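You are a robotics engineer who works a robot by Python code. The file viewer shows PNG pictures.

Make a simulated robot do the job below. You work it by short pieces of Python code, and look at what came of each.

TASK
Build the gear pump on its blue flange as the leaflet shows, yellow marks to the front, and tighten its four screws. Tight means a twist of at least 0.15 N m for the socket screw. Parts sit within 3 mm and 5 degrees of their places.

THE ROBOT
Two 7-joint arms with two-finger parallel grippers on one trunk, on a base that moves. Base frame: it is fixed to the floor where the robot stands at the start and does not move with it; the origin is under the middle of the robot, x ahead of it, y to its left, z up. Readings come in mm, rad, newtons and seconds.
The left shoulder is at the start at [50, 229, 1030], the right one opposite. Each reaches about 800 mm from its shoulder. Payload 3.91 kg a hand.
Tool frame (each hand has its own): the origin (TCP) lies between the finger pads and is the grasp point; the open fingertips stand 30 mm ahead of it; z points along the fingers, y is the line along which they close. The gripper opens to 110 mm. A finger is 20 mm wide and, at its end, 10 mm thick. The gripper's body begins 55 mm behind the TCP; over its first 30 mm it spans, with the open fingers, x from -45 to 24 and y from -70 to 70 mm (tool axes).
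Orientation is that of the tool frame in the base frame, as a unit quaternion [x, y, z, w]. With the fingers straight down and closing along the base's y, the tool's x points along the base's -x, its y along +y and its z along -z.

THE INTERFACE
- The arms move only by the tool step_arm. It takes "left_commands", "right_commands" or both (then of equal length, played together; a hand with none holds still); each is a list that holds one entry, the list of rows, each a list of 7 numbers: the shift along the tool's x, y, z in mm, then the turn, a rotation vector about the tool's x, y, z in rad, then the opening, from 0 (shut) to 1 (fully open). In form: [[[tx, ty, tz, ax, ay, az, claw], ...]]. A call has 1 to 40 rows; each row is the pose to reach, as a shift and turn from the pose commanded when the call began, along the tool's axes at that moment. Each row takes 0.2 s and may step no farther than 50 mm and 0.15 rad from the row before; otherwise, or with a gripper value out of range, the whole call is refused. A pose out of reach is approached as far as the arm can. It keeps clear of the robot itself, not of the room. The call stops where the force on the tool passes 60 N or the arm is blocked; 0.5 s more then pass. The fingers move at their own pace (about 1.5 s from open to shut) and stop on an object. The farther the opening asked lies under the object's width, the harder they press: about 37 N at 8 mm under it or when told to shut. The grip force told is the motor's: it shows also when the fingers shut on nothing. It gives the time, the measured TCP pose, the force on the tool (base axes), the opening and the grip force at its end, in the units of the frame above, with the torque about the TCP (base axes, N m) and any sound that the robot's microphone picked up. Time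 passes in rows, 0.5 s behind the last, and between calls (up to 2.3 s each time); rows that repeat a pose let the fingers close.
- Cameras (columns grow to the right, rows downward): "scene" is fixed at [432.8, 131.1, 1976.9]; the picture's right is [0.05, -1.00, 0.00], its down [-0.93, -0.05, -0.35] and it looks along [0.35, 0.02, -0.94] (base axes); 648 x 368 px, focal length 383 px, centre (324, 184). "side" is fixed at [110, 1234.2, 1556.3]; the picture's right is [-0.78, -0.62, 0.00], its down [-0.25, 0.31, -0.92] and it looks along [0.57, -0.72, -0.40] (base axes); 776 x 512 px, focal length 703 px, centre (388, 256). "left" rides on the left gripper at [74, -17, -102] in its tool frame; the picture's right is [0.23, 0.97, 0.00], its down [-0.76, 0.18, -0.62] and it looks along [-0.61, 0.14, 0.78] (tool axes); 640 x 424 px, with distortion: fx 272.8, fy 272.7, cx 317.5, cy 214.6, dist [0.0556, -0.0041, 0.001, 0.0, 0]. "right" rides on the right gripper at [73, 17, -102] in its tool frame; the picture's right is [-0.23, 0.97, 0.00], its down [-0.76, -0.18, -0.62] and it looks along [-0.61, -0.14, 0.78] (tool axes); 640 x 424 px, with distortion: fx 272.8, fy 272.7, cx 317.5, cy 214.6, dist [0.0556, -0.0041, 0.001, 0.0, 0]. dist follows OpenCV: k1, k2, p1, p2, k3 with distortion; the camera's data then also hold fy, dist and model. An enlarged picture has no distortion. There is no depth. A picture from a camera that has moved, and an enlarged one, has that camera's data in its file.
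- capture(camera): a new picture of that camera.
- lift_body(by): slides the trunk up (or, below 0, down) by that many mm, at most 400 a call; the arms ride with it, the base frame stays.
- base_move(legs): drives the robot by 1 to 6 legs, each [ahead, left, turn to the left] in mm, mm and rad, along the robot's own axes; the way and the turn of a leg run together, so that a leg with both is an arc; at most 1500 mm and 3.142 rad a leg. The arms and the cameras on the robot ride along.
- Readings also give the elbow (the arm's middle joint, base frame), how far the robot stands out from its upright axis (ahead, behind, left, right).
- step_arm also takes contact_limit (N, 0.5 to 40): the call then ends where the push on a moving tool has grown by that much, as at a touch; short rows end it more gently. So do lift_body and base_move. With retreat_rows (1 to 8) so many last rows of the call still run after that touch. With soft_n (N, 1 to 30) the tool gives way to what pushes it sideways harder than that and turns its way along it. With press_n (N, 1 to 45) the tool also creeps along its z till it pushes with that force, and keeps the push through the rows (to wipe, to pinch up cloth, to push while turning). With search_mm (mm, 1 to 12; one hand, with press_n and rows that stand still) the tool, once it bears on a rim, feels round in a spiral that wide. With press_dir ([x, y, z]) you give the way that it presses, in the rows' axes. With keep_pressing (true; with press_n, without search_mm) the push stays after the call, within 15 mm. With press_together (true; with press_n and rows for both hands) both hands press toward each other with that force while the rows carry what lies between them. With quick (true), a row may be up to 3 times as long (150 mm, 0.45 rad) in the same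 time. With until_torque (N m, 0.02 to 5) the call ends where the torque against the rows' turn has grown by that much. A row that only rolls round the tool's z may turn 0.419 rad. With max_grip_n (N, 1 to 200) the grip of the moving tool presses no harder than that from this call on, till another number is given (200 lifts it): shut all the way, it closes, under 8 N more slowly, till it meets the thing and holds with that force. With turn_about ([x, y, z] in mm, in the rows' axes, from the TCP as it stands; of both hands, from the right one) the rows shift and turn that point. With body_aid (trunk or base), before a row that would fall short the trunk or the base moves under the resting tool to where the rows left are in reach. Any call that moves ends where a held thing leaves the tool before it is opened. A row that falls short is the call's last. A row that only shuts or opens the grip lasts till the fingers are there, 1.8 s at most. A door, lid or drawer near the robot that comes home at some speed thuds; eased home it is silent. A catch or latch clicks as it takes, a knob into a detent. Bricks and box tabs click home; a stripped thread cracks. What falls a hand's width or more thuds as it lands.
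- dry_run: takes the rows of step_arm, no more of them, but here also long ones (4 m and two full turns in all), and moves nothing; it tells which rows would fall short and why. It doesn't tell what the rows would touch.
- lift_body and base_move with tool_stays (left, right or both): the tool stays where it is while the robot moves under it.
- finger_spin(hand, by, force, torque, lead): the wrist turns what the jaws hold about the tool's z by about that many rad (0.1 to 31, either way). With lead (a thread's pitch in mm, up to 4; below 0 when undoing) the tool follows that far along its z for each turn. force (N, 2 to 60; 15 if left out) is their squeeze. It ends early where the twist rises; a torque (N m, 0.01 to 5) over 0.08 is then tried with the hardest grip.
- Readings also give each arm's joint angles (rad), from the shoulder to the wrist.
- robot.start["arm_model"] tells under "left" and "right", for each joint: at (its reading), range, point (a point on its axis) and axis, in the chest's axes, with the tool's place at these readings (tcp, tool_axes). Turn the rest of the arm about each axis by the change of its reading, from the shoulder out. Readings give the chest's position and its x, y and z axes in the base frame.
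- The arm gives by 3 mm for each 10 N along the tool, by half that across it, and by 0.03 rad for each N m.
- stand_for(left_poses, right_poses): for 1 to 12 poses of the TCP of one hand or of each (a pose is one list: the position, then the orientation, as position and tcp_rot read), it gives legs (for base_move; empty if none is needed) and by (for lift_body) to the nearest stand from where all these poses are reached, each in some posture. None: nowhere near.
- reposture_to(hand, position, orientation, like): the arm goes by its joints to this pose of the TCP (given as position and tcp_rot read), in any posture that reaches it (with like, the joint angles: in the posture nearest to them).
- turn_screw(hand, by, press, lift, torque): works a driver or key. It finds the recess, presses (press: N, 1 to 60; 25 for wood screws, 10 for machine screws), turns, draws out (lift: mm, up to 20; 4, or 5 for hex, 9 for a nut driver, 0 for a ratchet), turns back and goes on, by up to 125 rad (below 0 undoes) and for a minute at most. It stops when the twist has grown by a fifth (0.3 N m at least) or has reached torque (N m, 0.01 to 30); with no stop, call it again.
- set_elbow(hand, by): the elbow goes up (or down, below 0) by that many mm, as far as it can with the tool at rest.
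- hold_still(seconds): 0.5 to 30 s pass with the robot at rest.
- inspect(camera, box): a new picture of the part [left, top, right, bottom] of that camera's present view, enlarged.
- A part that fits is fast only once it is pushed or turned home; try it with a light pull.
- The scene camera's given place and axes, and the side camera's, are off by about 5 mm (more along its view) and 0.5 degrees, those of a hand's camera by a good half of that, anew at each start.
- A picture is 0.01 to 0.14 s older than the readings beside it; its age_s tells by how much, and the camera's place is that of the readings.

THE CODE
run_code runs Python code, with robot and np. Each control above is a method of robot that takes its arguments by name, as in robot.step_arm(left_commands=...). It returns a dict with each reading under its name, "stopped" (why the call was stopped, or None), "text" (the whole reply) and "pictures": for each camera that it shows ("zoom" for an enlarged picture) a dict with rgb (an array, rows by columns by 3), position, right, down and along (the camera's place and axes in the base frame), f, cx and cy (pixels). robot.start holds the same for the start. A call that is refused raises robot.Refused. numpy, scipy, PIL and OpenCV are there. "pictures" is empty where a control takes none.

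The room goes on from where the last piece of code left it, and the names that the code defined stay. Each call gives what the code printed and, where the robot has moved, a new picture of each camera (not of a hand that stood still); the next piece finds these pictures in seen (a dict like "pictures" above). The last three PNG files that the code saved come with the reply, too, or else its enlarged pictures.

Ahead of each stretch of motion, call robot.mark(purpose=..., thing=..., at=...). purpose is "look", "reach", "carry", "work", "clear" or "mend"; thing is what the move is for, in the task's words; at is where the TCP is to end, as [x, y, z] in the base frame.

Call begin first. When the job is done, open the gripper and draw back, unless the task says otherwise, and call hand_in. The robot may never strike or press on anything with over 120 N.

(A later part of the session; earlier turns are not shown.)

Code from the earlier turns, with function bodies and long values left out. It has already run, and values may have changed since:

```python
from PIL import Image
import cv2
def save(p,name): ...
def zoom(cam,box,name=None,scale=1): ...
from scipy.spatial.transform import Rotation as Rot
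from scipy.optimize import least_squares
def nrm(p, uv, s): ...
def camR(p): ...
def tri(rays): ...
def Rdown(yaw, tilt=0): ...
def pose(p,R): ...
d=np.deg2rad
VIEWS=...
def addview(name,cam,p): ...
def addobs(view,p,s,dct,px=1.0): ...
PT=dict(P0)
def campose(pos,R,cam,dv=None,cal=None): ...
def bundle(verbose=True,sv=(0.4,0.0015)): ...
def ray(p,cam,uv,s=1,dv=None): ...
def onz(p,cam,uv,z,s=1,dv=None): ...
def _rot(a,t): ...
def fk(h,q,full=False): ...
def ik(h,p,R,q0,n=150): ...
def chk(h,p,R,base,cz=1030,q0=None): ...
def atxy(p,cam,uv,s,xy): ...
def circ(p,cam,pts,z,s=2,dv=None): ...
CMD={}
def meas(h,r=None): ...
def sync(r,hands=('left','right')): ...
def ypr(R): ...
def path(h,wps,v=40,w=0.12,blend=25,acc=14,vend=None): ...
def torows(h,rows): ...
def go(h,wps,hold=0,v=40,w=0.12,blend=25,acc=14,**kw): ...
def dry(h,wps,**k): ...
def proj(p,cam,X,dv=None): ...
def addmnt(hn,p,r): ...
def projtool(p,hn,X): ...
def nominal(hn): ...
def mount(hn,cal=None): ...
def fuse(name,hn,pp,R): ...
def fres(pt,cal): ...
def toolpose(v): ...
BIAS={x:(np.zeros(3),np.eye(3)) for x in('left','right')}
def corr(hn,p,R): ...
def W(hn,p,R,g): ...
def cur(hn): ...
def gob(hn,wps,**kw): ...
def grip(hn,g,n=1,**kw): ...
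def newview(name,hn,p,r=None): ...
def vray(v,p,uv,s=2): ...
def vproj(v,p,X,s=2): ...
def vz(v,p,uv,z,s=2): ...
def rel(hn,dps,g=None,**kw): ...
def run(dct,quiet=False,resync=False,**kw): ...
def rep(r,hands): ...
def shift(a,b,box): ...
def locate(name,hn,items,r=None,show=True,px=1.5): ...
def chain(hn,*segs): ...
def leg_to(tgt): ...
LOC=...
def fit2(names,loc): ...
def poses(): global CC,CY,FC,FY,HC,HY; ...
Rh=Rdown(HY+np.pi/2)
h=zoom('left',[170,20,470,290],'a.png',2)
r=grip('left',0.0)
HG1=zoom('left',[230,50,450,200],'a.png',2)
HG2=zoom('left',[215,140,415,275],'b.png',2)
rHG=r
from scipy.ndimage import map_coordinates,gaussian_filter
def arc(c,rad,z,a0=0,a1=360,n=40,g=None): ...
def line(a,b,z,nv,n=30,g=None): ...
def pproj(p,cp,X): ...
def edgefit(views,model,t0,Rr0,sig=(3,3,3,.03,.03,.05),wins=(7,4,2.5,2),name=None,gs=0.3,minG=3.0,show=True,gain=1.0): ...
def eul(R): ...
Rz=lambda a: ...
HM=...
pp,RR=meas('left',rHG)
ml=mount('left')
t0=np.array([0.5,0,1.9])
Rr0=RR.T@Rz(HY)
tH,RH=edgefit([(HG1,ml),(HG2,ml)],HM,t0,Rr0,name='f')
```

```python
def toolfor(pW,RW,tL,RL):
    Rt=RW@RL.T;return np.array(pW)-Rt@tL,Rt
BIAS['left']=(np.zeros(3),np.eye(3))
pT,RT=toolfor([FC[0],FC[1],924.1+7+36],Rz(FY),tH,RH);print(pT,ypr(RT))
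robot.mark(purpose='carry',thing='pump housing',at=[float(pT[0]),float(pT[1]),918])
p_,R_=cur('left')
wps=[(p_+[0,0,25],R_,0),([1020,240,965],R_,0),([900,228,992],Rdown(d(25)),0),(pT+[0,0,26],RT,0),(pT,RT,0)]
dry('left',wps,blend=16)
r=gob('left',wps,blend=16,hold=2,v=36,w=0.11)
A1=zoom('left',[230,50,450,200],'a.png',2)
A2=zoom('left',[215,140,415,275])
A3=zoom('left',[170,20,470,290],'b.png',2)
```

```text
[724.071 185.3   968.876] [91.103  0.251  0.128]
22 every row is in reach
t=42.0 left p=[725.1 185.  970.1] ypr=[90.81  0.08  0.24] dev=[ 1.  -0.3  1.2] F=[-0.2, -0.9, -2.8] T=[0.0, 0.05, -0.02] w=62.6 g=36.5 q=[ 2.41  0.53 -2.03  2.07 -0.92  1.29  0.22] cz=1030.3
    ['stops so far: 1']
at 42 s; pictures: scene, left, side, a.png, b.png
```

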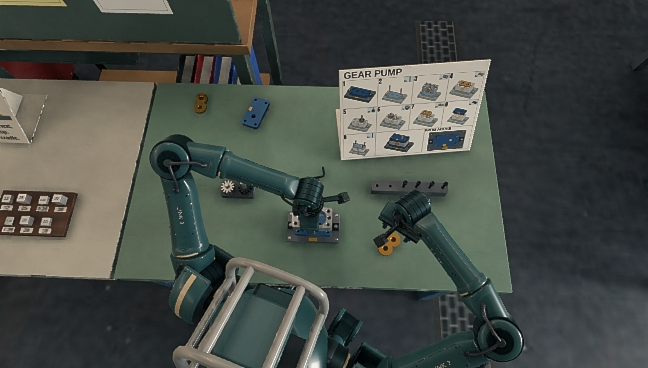

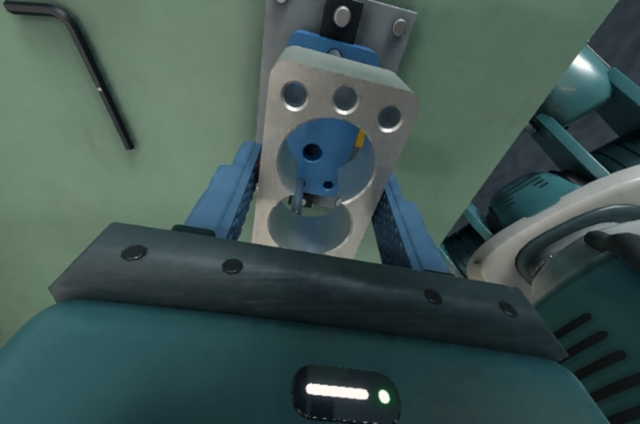

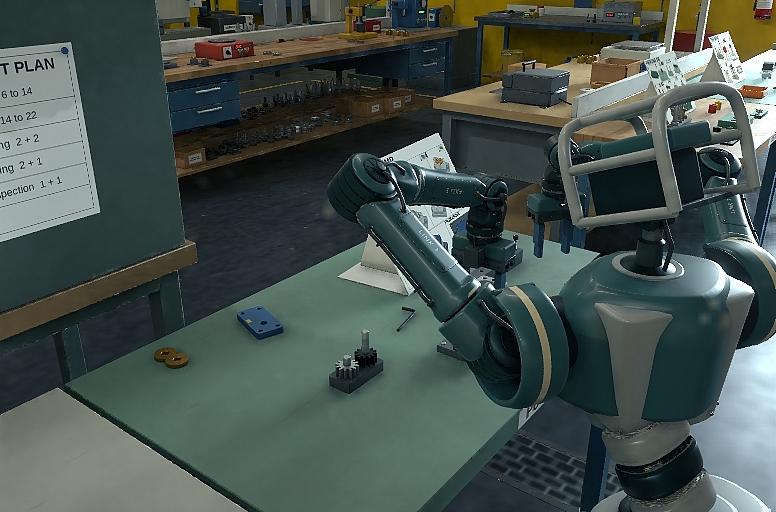

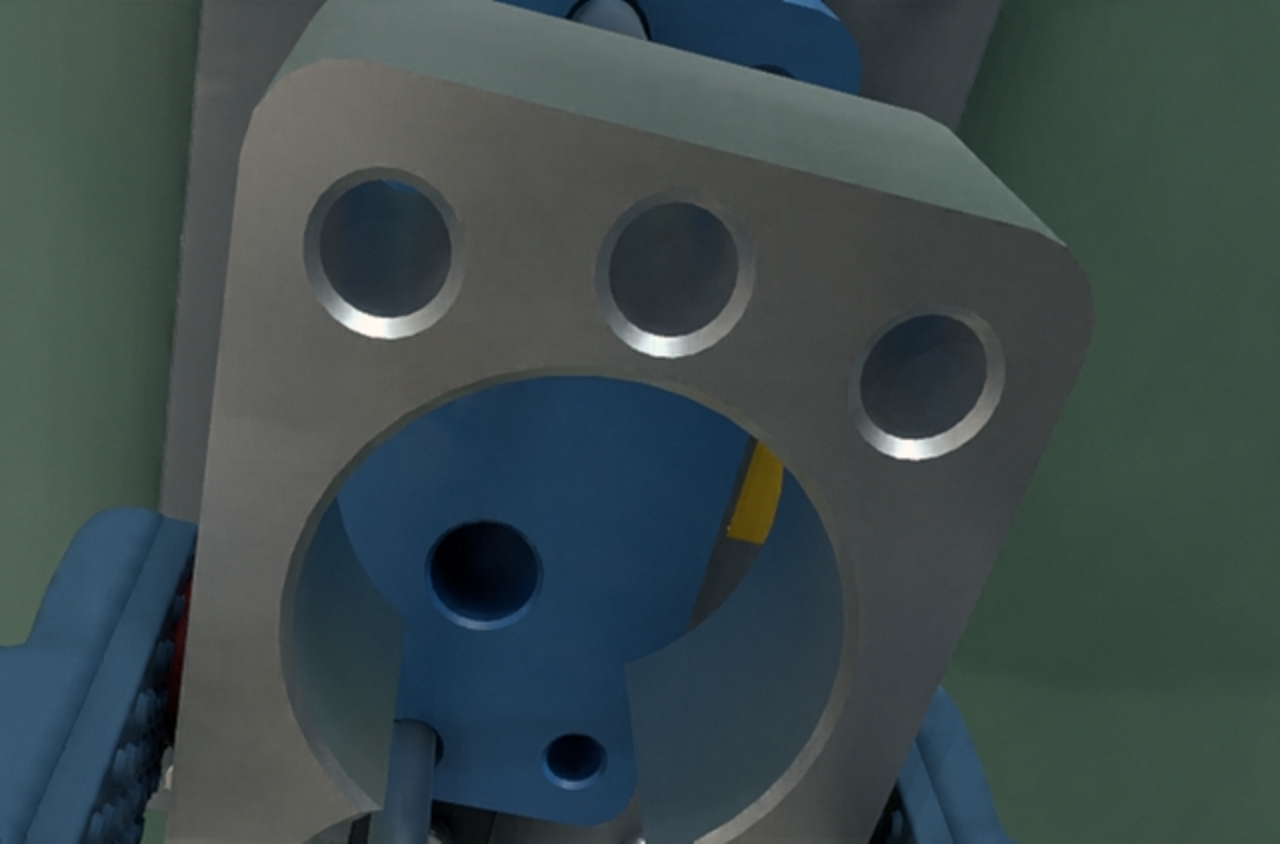

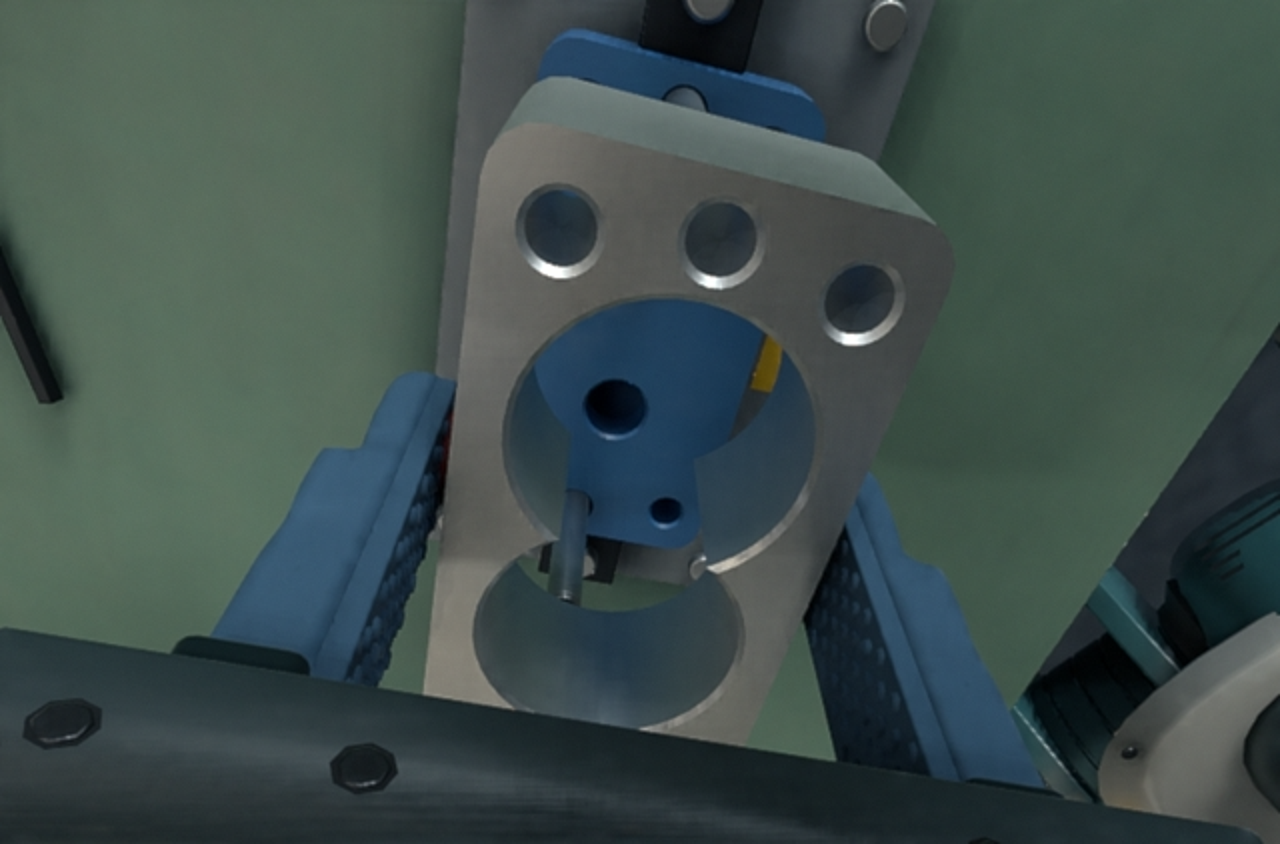

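```python
A4=zoom('left',[255,0,425,80],'a.png',2)
tH2,RH2=edgefit([(A1,ml),(A2,ml)],HM,tH,RH,wins=(3,2,2));print(tH2,eul(RH.T@RH2))
A5=zoom('left',[260,130,380,225],'b.png',2)
```

```text
edges 444 median px 0.02 inl 1.0 {'b': -0.16, 'l': -0.02, 'p': 0.2, 's': 0.1, 'w': 0.02}
[ 0.915 -0.096  1.761] [-0.01 -0.02 -0.01]
at 42 s; pictures: a.png, b.png
```

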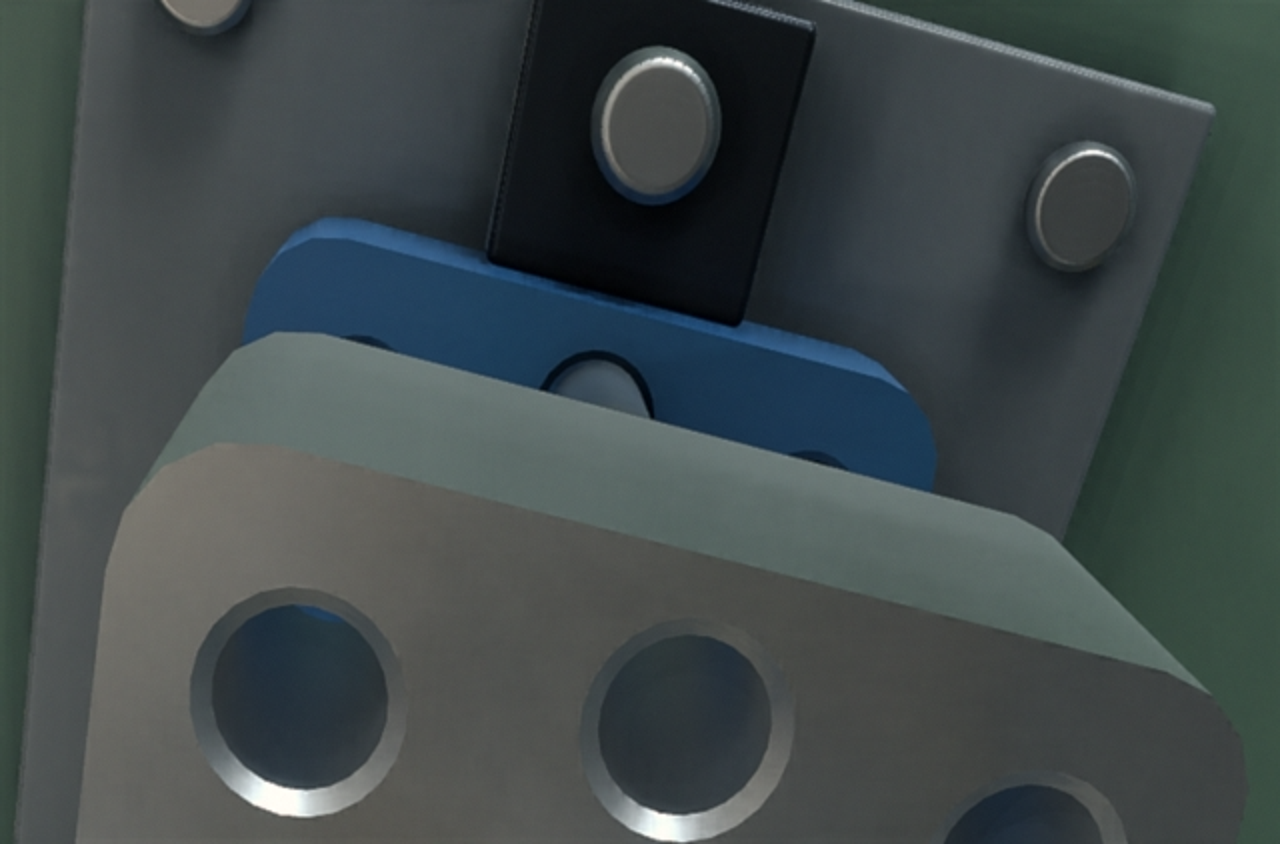

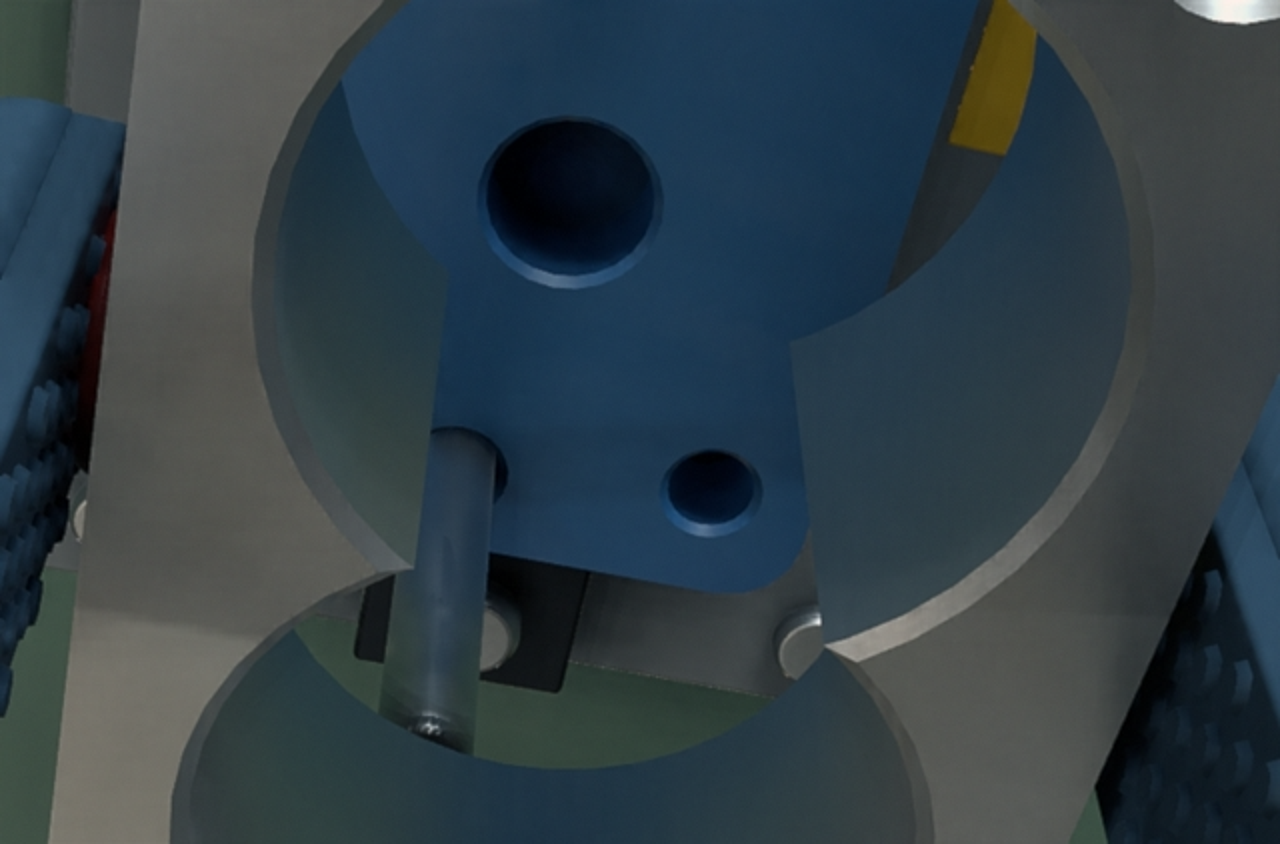

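```python
it=[(A4,{'cR':(655,125),'bFR':(1081,208),'pFR':(1216,105)}),(A5,{'fL':(569.5,202.5),'fFL':(711.5,493)})]
pp,RR=locate('L5','left',it,px=2.5)
tH,RH=tH2,RH2
def inworld(pp,RR,tL,RL,X): return pp+RR@(tL+RL@np.array(X,float))
for k in ['PL','PR']: print(k,inworld(pp,RR,tH,RH,[*LOC[k],-36])-PT['t'+k],inworld(pp,RR,tH,RH,[*LOC[k],-36])-PT['f'+k])
print(eul(RR@RH),np.rad2deg(FY))
for k in ['cR','bFR','pFR','cL','bFL','bBL','pBL','pFL']: print(k,Rz(-FY)@(PT[k]-FC))
```

```text
L5 tool [723.6  185.43 969.34] [90.75  0.12  0.21] dv [-0.7  -0.5  -0.79] [-0.01  0.01 -0.04] res px {'cR': [3.4, -0.2], 'bFR': [1.7, -0.5], 'pFR': [-3.9, 0.7], 'fL': [0.8, 0.2], 'fFL': [-1.2, -1.5]}
PL [-0.489  0.479  7.5  ] [-0.317  0.199 51.3  ]
PR [-0.903  0.624  7.368] [-0.843  0.23  51.125]
[0.76 0.06 0.11] 1.1142802196365031
cR [ -0.181 -67.214  -2.401]
bFR [-37.053 -69.057 -13.107]
pFR [-45.455 -77.838 -16.061]
cL [-0.182 67.166 -2.014]
bFL [-37.148  69.008 -13.041]
bBL [ 36.872  69.024 -13.174]
pBL [ 45.471  77.808 -16.292]
pFL [-45.88   77.513 -16.404]
at 42 s; pictures: none, as the robot has not moved
```

```python
corr('left',pp,RR)
tgt=(FC+ (PT['tPL']+PT['tPR']-PT['fPL']-PT['fPR'])/4);
pT,RT=toolfor([tgt[0],tgt[1],FC[2]+36],Rz(FY),tH,RH);print(pT,ypr(RT))
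robot.mark(purpose='carry',thing='pump housing',at=pT.round(1).tolist())
r=gob('left',[(pT+[0,0,48],RT,0),(pT+[0,0,-3],RT,0)],v=5,acc=4,blend=1.5,contact_limit=9)
A1=zoom('left',[170,0,470,270],'a.png',2)
sc=zoom('scene',[270,196,370,253],'b.png',2)
```

```text
[724.13  185.15  918.124] [91.112  0.236  0.145]
t=45.3 left p=[724.7 185.7 919.2] ypr=[91.13  0.16  0.16] dev=[0.6 0.5 0. ] F=[0.2, 1.4, -3.1] T=[-0.01, 0.01, -0.02] w=62.6 g=36.4 q=[ 2.34  0.5  -2.11  2.13 -1.03  1.16  0.28] cz=1030.6
    ['stops so far: 1', "stopped in row 12 (left hand): the force on the tool changed by as much as was asked; the commanded pose now lies on the row's line, as far along as the tool got"]
at 45 s; pictures: scene, left, side, a.png, b.png
```

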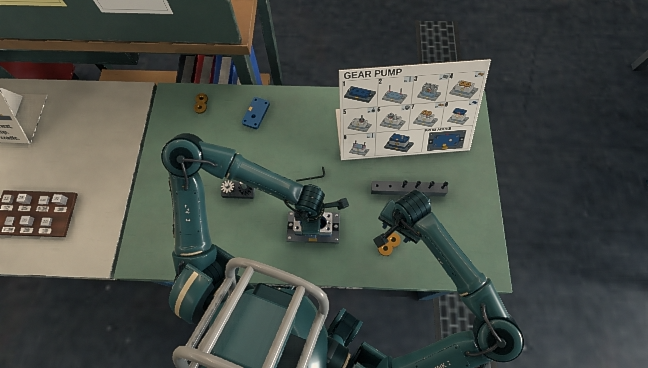

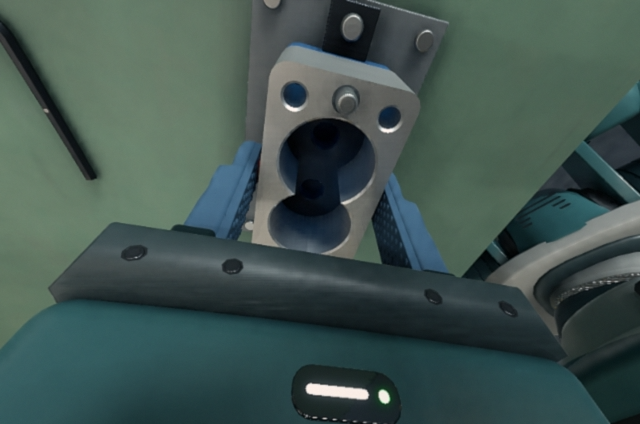

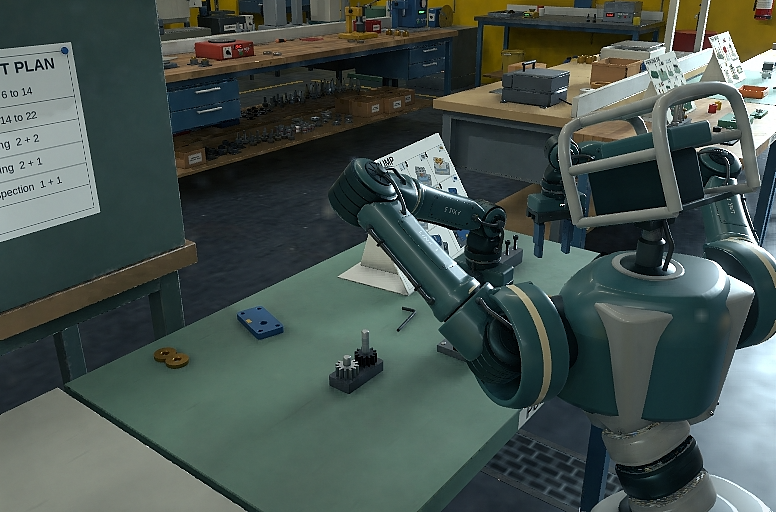

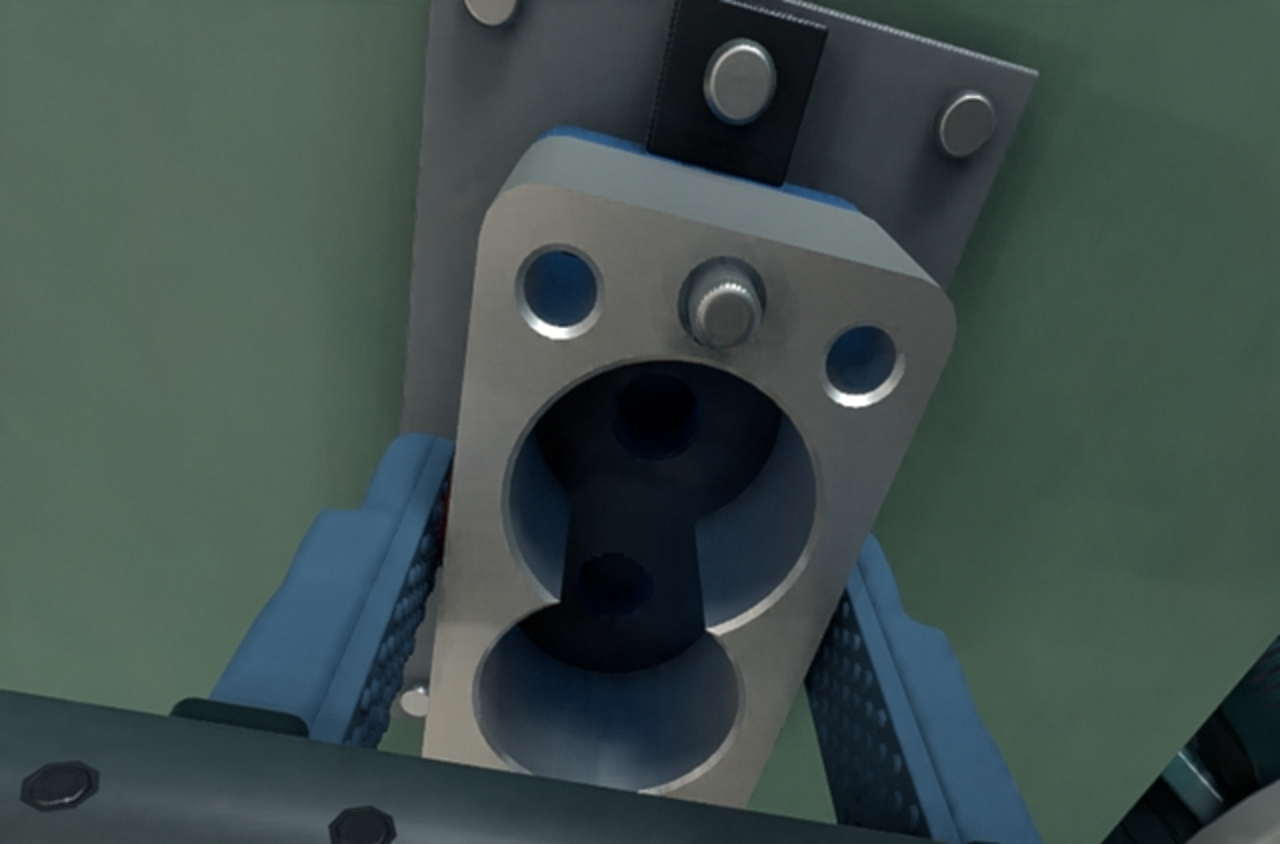

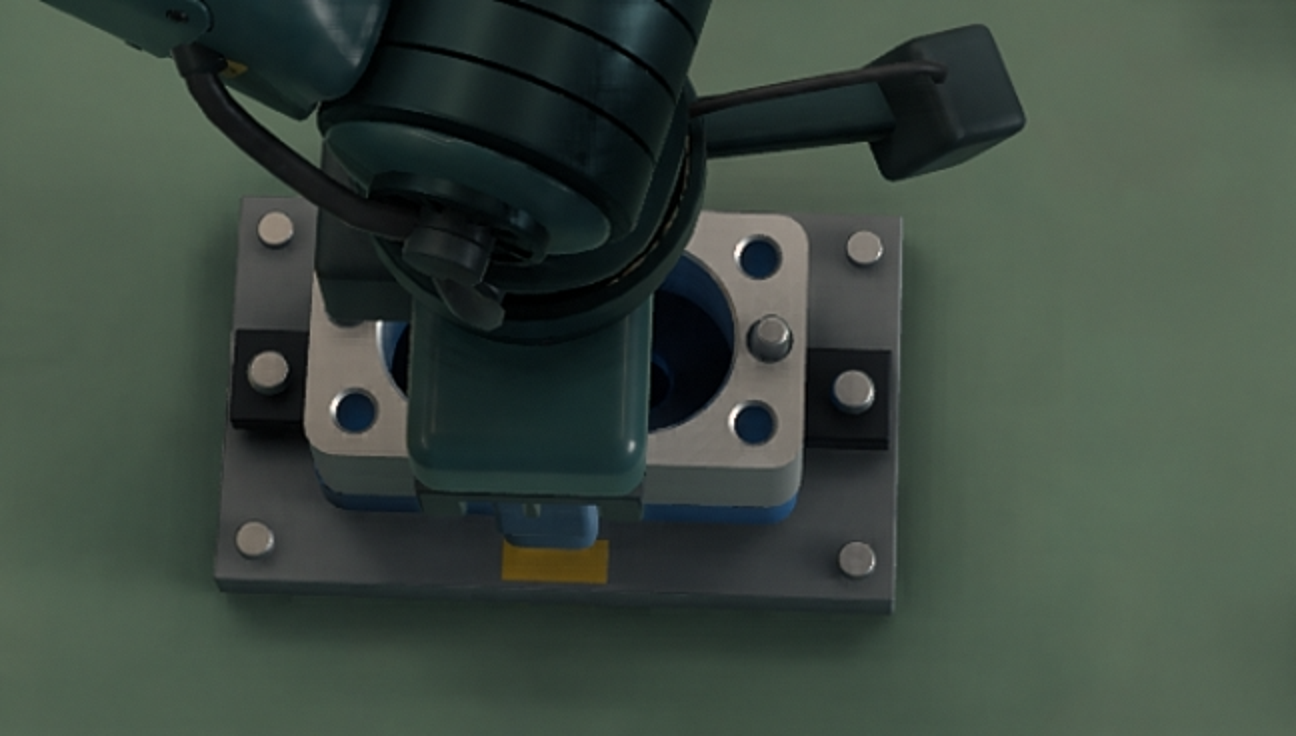

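```python
robot.mark(purpose='work',thing='pump housing',at=pT.round(1).tolist())
r=rel('left',[[0,0,-3.5]],v=2,acc=2,hold=2)
robot.mark(purpose='clear',thing='pump housing',at=[724,185,980])
p_,R_=CMD['left']
r=run({'left':[(p_+[0,0,2.5],R_,0),(p_+[0,0,2.5],R_,0.72)]},quiet=True)
B1=(PT['b1a']+PT['b1b'])/2;dd=PT['b1a']-PT['b1b'];B1Y=np.arctan2(dd[1],dd[0]);print(B1,np.rad2deg(B1Y))
robot.mark(purpose='reach',thing='lower bush plate',at=[float(B1[0]),float(B1[1]),884])
p_,R_=cur('left');R91=Rdown(FY+np.pi/2)
rl=chain('left',([(p_+[0,0,50],R_,0.72),(p_+[15,30,76],R_,0.6),([830,400.6,992],R91,0.3)],dict(blend=16)))
rr_=chain('right',([([B1[0],B1[1],930],Rdown(B1Y),0.5),([B1[0],B1[1],896],Rdown(B1Y),0.48)],dict(blend=14,v=20)))
r=run({'left':rl+[rl[-1]],'right':rr_})
Bz=zoom('right',[215,70,415,230],'a.png',2)
sc=zoom('scene',[270,196,370,253],'b.png',2)
Gz=zoom('left',[230,50,410,200],'c.png',2)
```

```text
t=46.3 left p=[724.4 185.7 919.2] ypr=[91.13  0.16  0.16] dev=[0.3 0.5 3.5] F=[-0.4, 0.5, 8.1] T=[0.33, -0.21, -0.05] w=62.6 g=36.8 q=[ 2.34  0.5  -2.11  2.13 -1.03  1.16  0.28] cz=1030.7
    ['stops so far: 1']
[685.342 -43.487 857.587] -40.79778740742157
t=49.9 left p=[828.7 400.5 990.6] ypr=[91.62  0.41 -0.08] dev=[-1.3 -0.1 -1.4] F=[0.6, 0.2, 0.5] T=[0.03, 0.0, 0.04] w=33.3 g=0.0 q=[ 2.55  1.32 -2.12  2.12 -1.16  1.8  -0.26] cz=1032.0
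t=49.9 right p=[686.  -41.7 896. ] ypr=[-40.71  -0.25  -0.03] dev=[0.7 1.8 0. ] F=[0.2, -0.4, 0.4] T=[-0.02, 0.01, 0.02] w=52.5 g=0.0 q=[ 1.9   0.64 -1.79  1.92 -1.33  1.47 -1.7 ] cz=1032.0
    ['stops so far: 1']
at 50 s; pictures: scene, right, left, side, a.png, b.png, c.png
```

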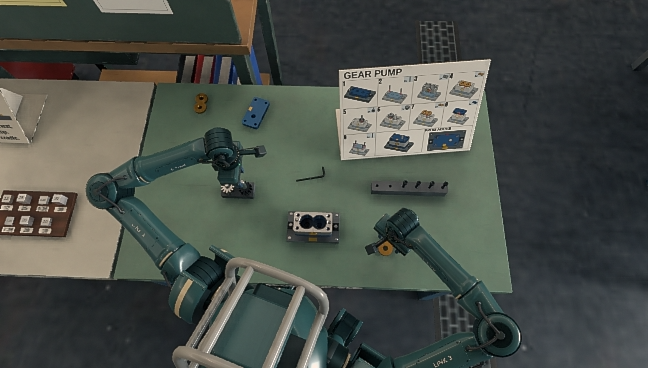

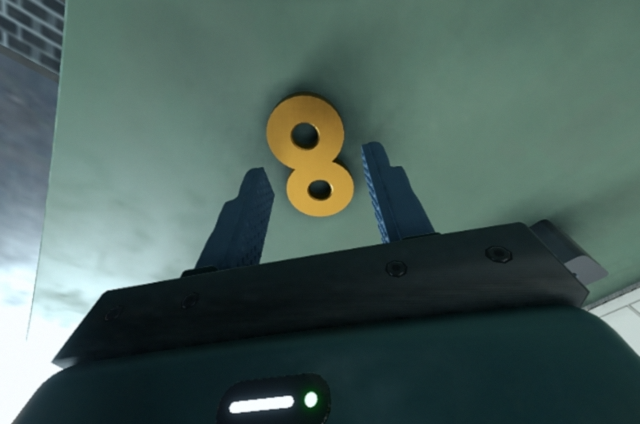

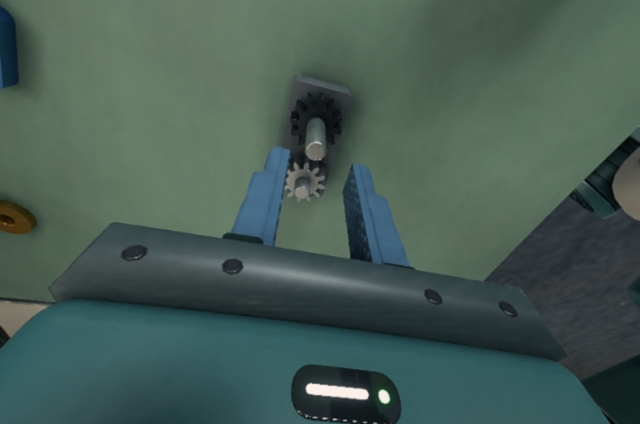

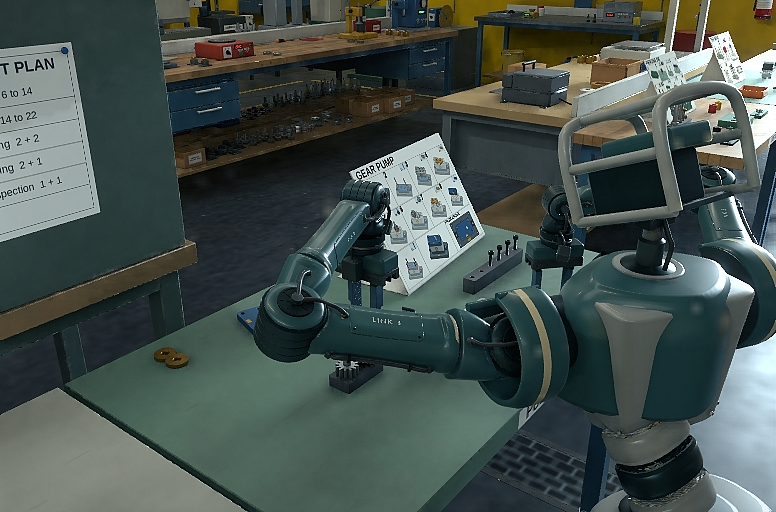

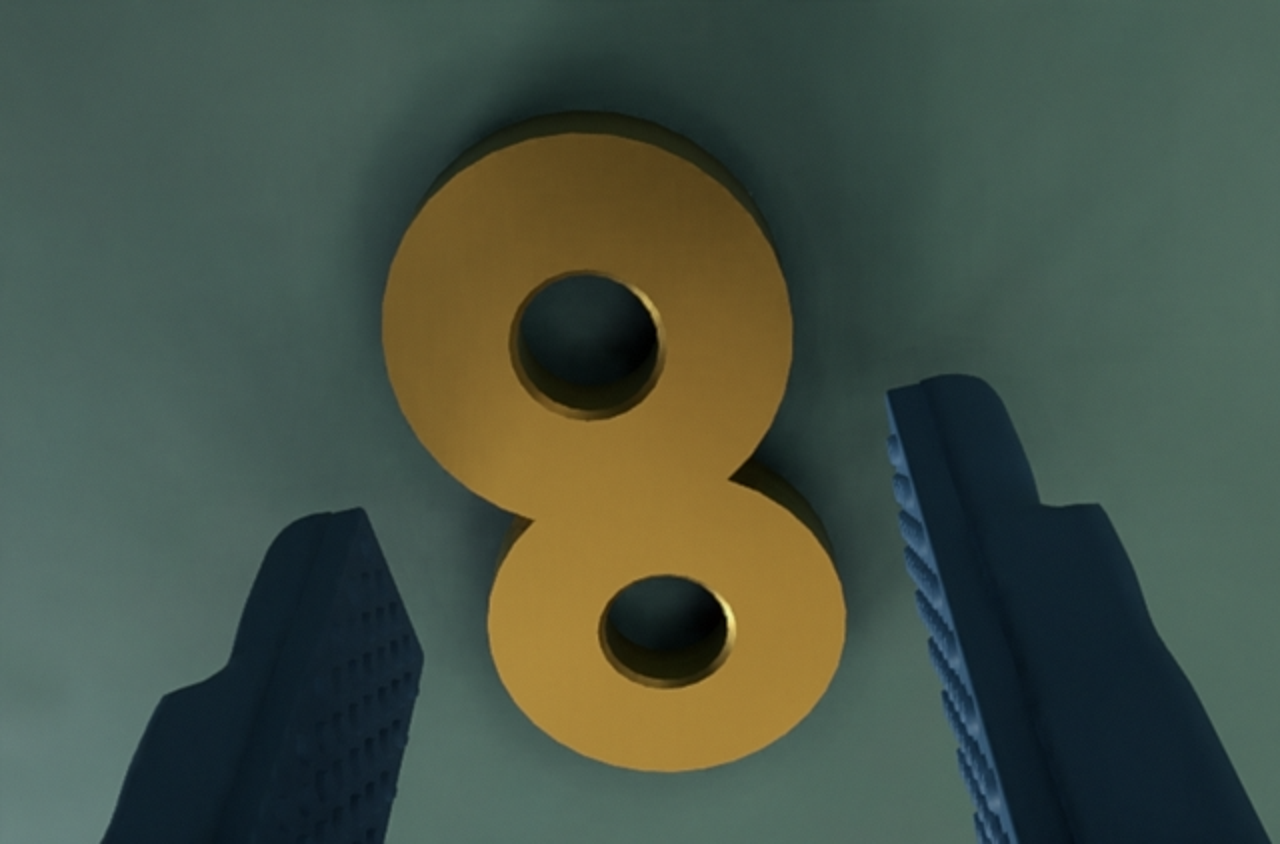

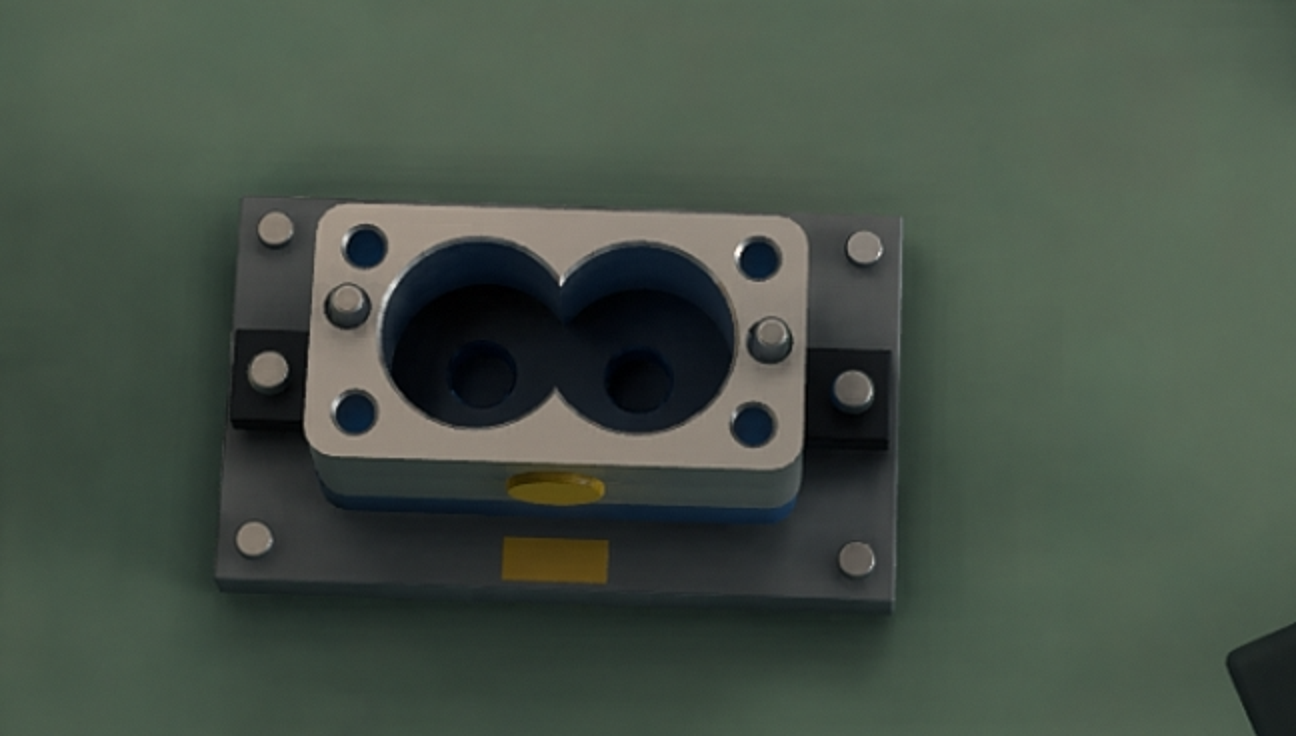

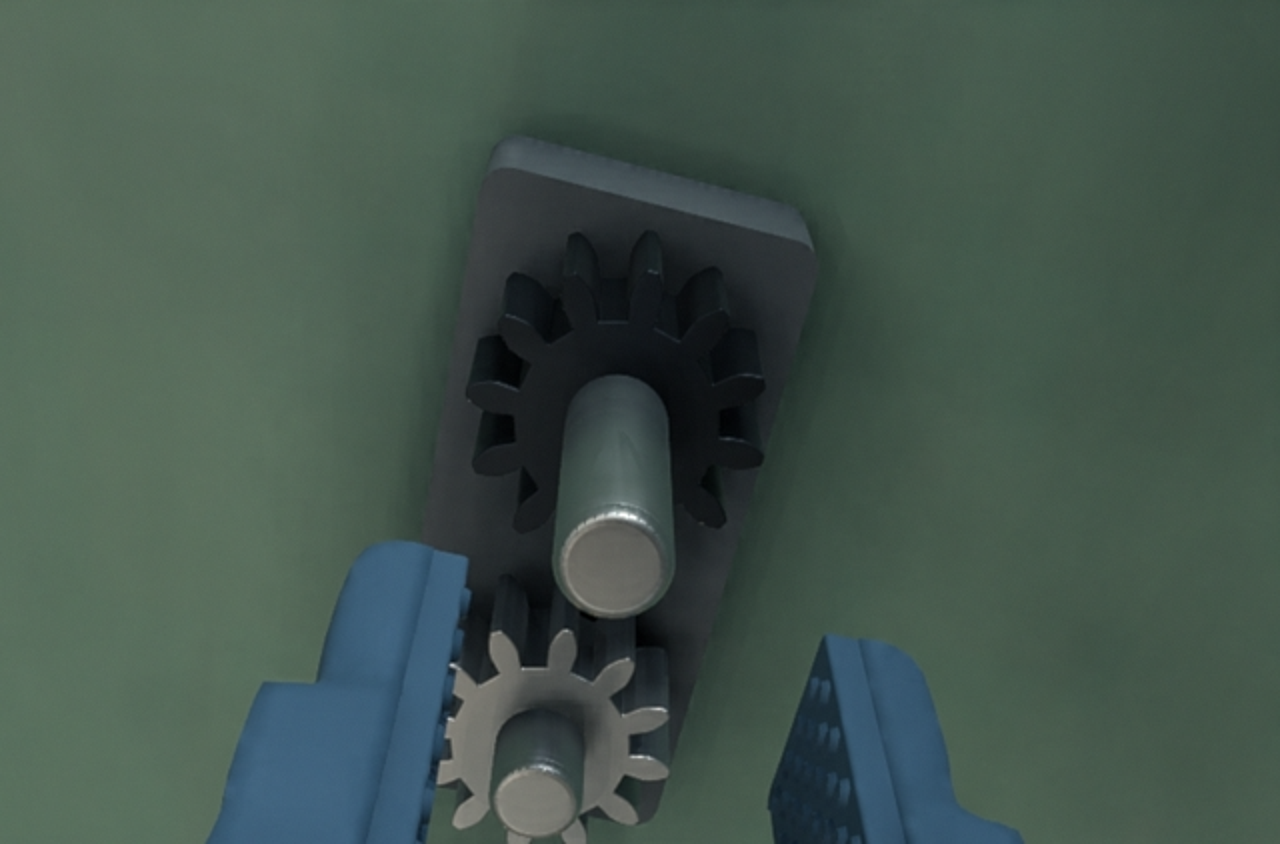

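```python
BM=arc((0,-18),21.1,0,128,412,70,'o')+arc((0,18),21.1,0,-52,232,70,'o')+arc((0,-18),7.2,-1,n=30,g='i')+arc((0,18),7.2,-1,n=30,g='i')
mr=mount('right')
pp,RR=locate('R7','right',[(Bz,{'b1b':(587.5,346),'b1a':(667,631.5)})],px=2.5)
tB,RB=edgefit([(Bz,mr)],BM,RR.T@(B1-pp),RR.T@Rz(B1Y-np.pi/2),name='f',wins=(3,2,2),gs=0.15,sig=(2,2,2,.004,.004,.02))
print(tB,RR.T@(B1-pp),eul(RR@RB))
HMF=line((29,-46),(29,46),0,(1,0),60,'w')+line((-29,-46),(-29,46),0,(-1,0),60,'w')+line((-20,-55),(20,-55),0,(0,-1),30,'l')+line((-20,55),(20,55),0,(0,1),30,'l')
for k in ['BR','FR','BL','FL']: HMF+=arc(LOC[k],4.35,-1,n=24,g='s')
HMF+=arc((0,-18),21.35,-1,130,410,50,'b')+arc((0,18),21.35,-1,-50,230,50,'b')
cs=campose(VIEWS['scene']['pos'],VIEWS['scene']['R'],'scene')
HS,RHS=edgefit([(sc,cs)],HMF,FC+[0,0,36],Rz(FY),sig=(1,1,.05,.001,.001,.02),wins=(2,1.5,1.5),name='g');print(HS,eul(RHS),FC)
```

```text
R7 tool [685.8  -42.28 896.44] [-40.81  -0.31   0.02] dv [-0.1  -0.04  0.07] [-0.  0.  0.] res px {'b1b': [-0.4, -0.6], 'b1a': [0.2, 0.7]}
edges 197 median px 0.23 inl 0.98 {'i': 0.12, 'o': -0.06}
[-0.823 -1.447 39.736] [-0.235 -1.227 38.858] [-130.95    0.06    0.02]
edges 354 median px 0.26 inl 0.92 {'b': 0.27, 'l': 0.19, 's': 0.51, 'w': 0.13}
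[724.017 183.76  916.368] [ 1.26 -0.01 -0.01] [724.181 184.399 880.366]
at 50 s; pictures: f0.png, g0.png
```

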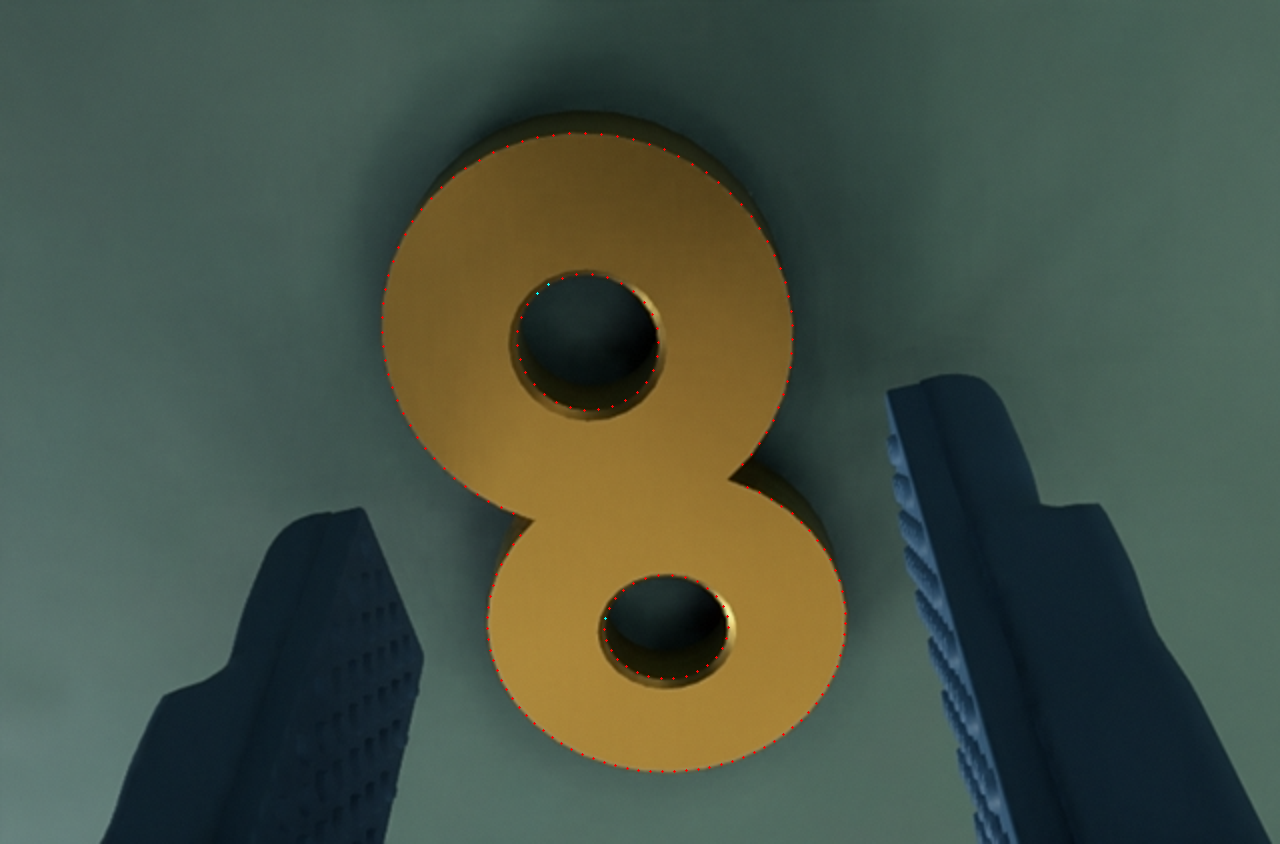

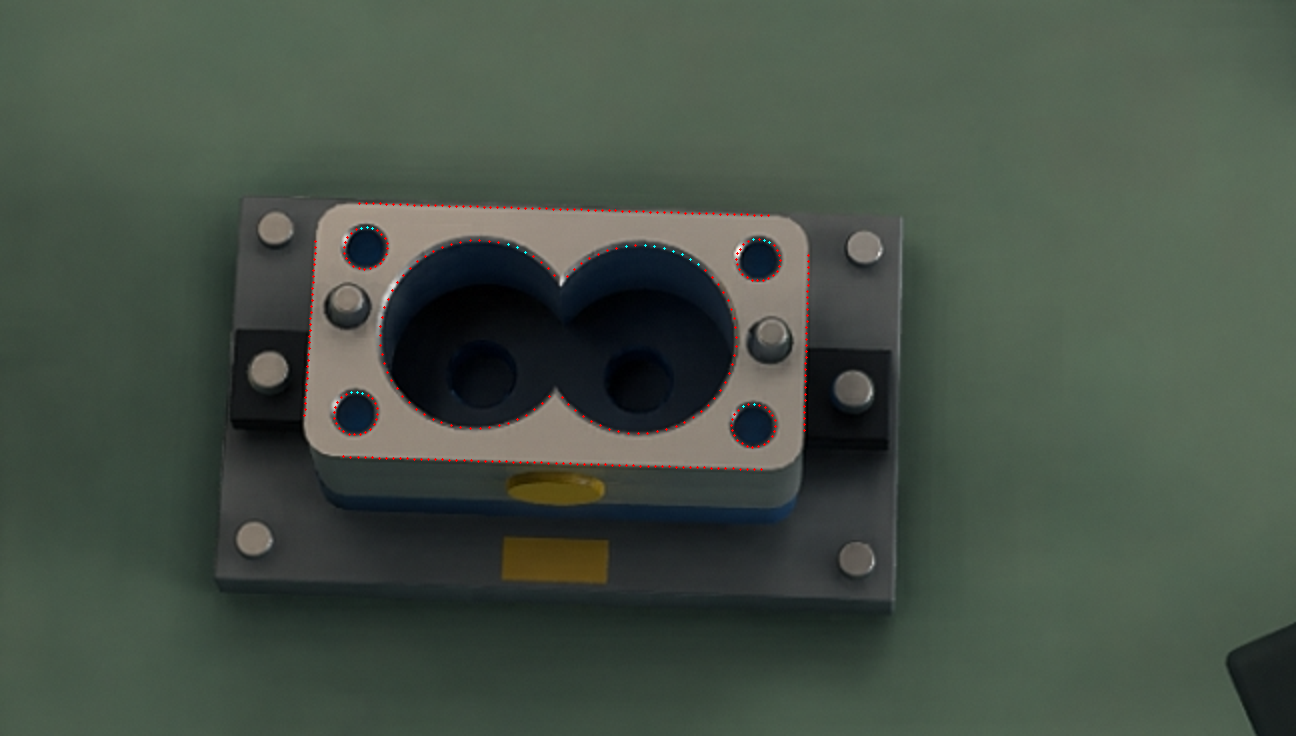

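```python
corr('right',pp,RR)
robot.mark(purpose='reach',thing='lower bush plate',at=[float(B1[0]),float(B1[1]),883.5])
dl=RR@np.array([-0.55,-1.35,13.3])
r=rel('right',[dl],g=0.44,v=7,acc=6,hold=1,contact_limit=6)
Bz0=zoom('right',[215,70,415,230])
tB,RB=edgefit([(Bz0,mr)],BM,np.array([0,0,26.]),RB,name='f',wins=(6,3,2,2),gs=0.1,sig=(2,2,2,.004,.004,.02));print(tB,eul(RR@RB))
```

```text
t=50.9 right p=[684.4 -42.5 883.4] ypr=[-40.71  -0.25  -0.03] dev=[-1.   1.2  0.3] F=[-0.1, 0.3, -0.2] T=[-0.01, -0.03, 0.02] w=48.3 g=0.1 q=[ 1.88  0.65 -1.8   1.93 -1.36  1.45 -1.69] cz=1032.0
    ['stops so far: 1']
edges 191 median px 0.21 inl 0.99 {'i': 0.12, 'o': -0.07}
[-0.348  0.341 26.304] [-130.95    0.1     0.  ]
at 51 s; pictures: scene, right, side, f0.png
```

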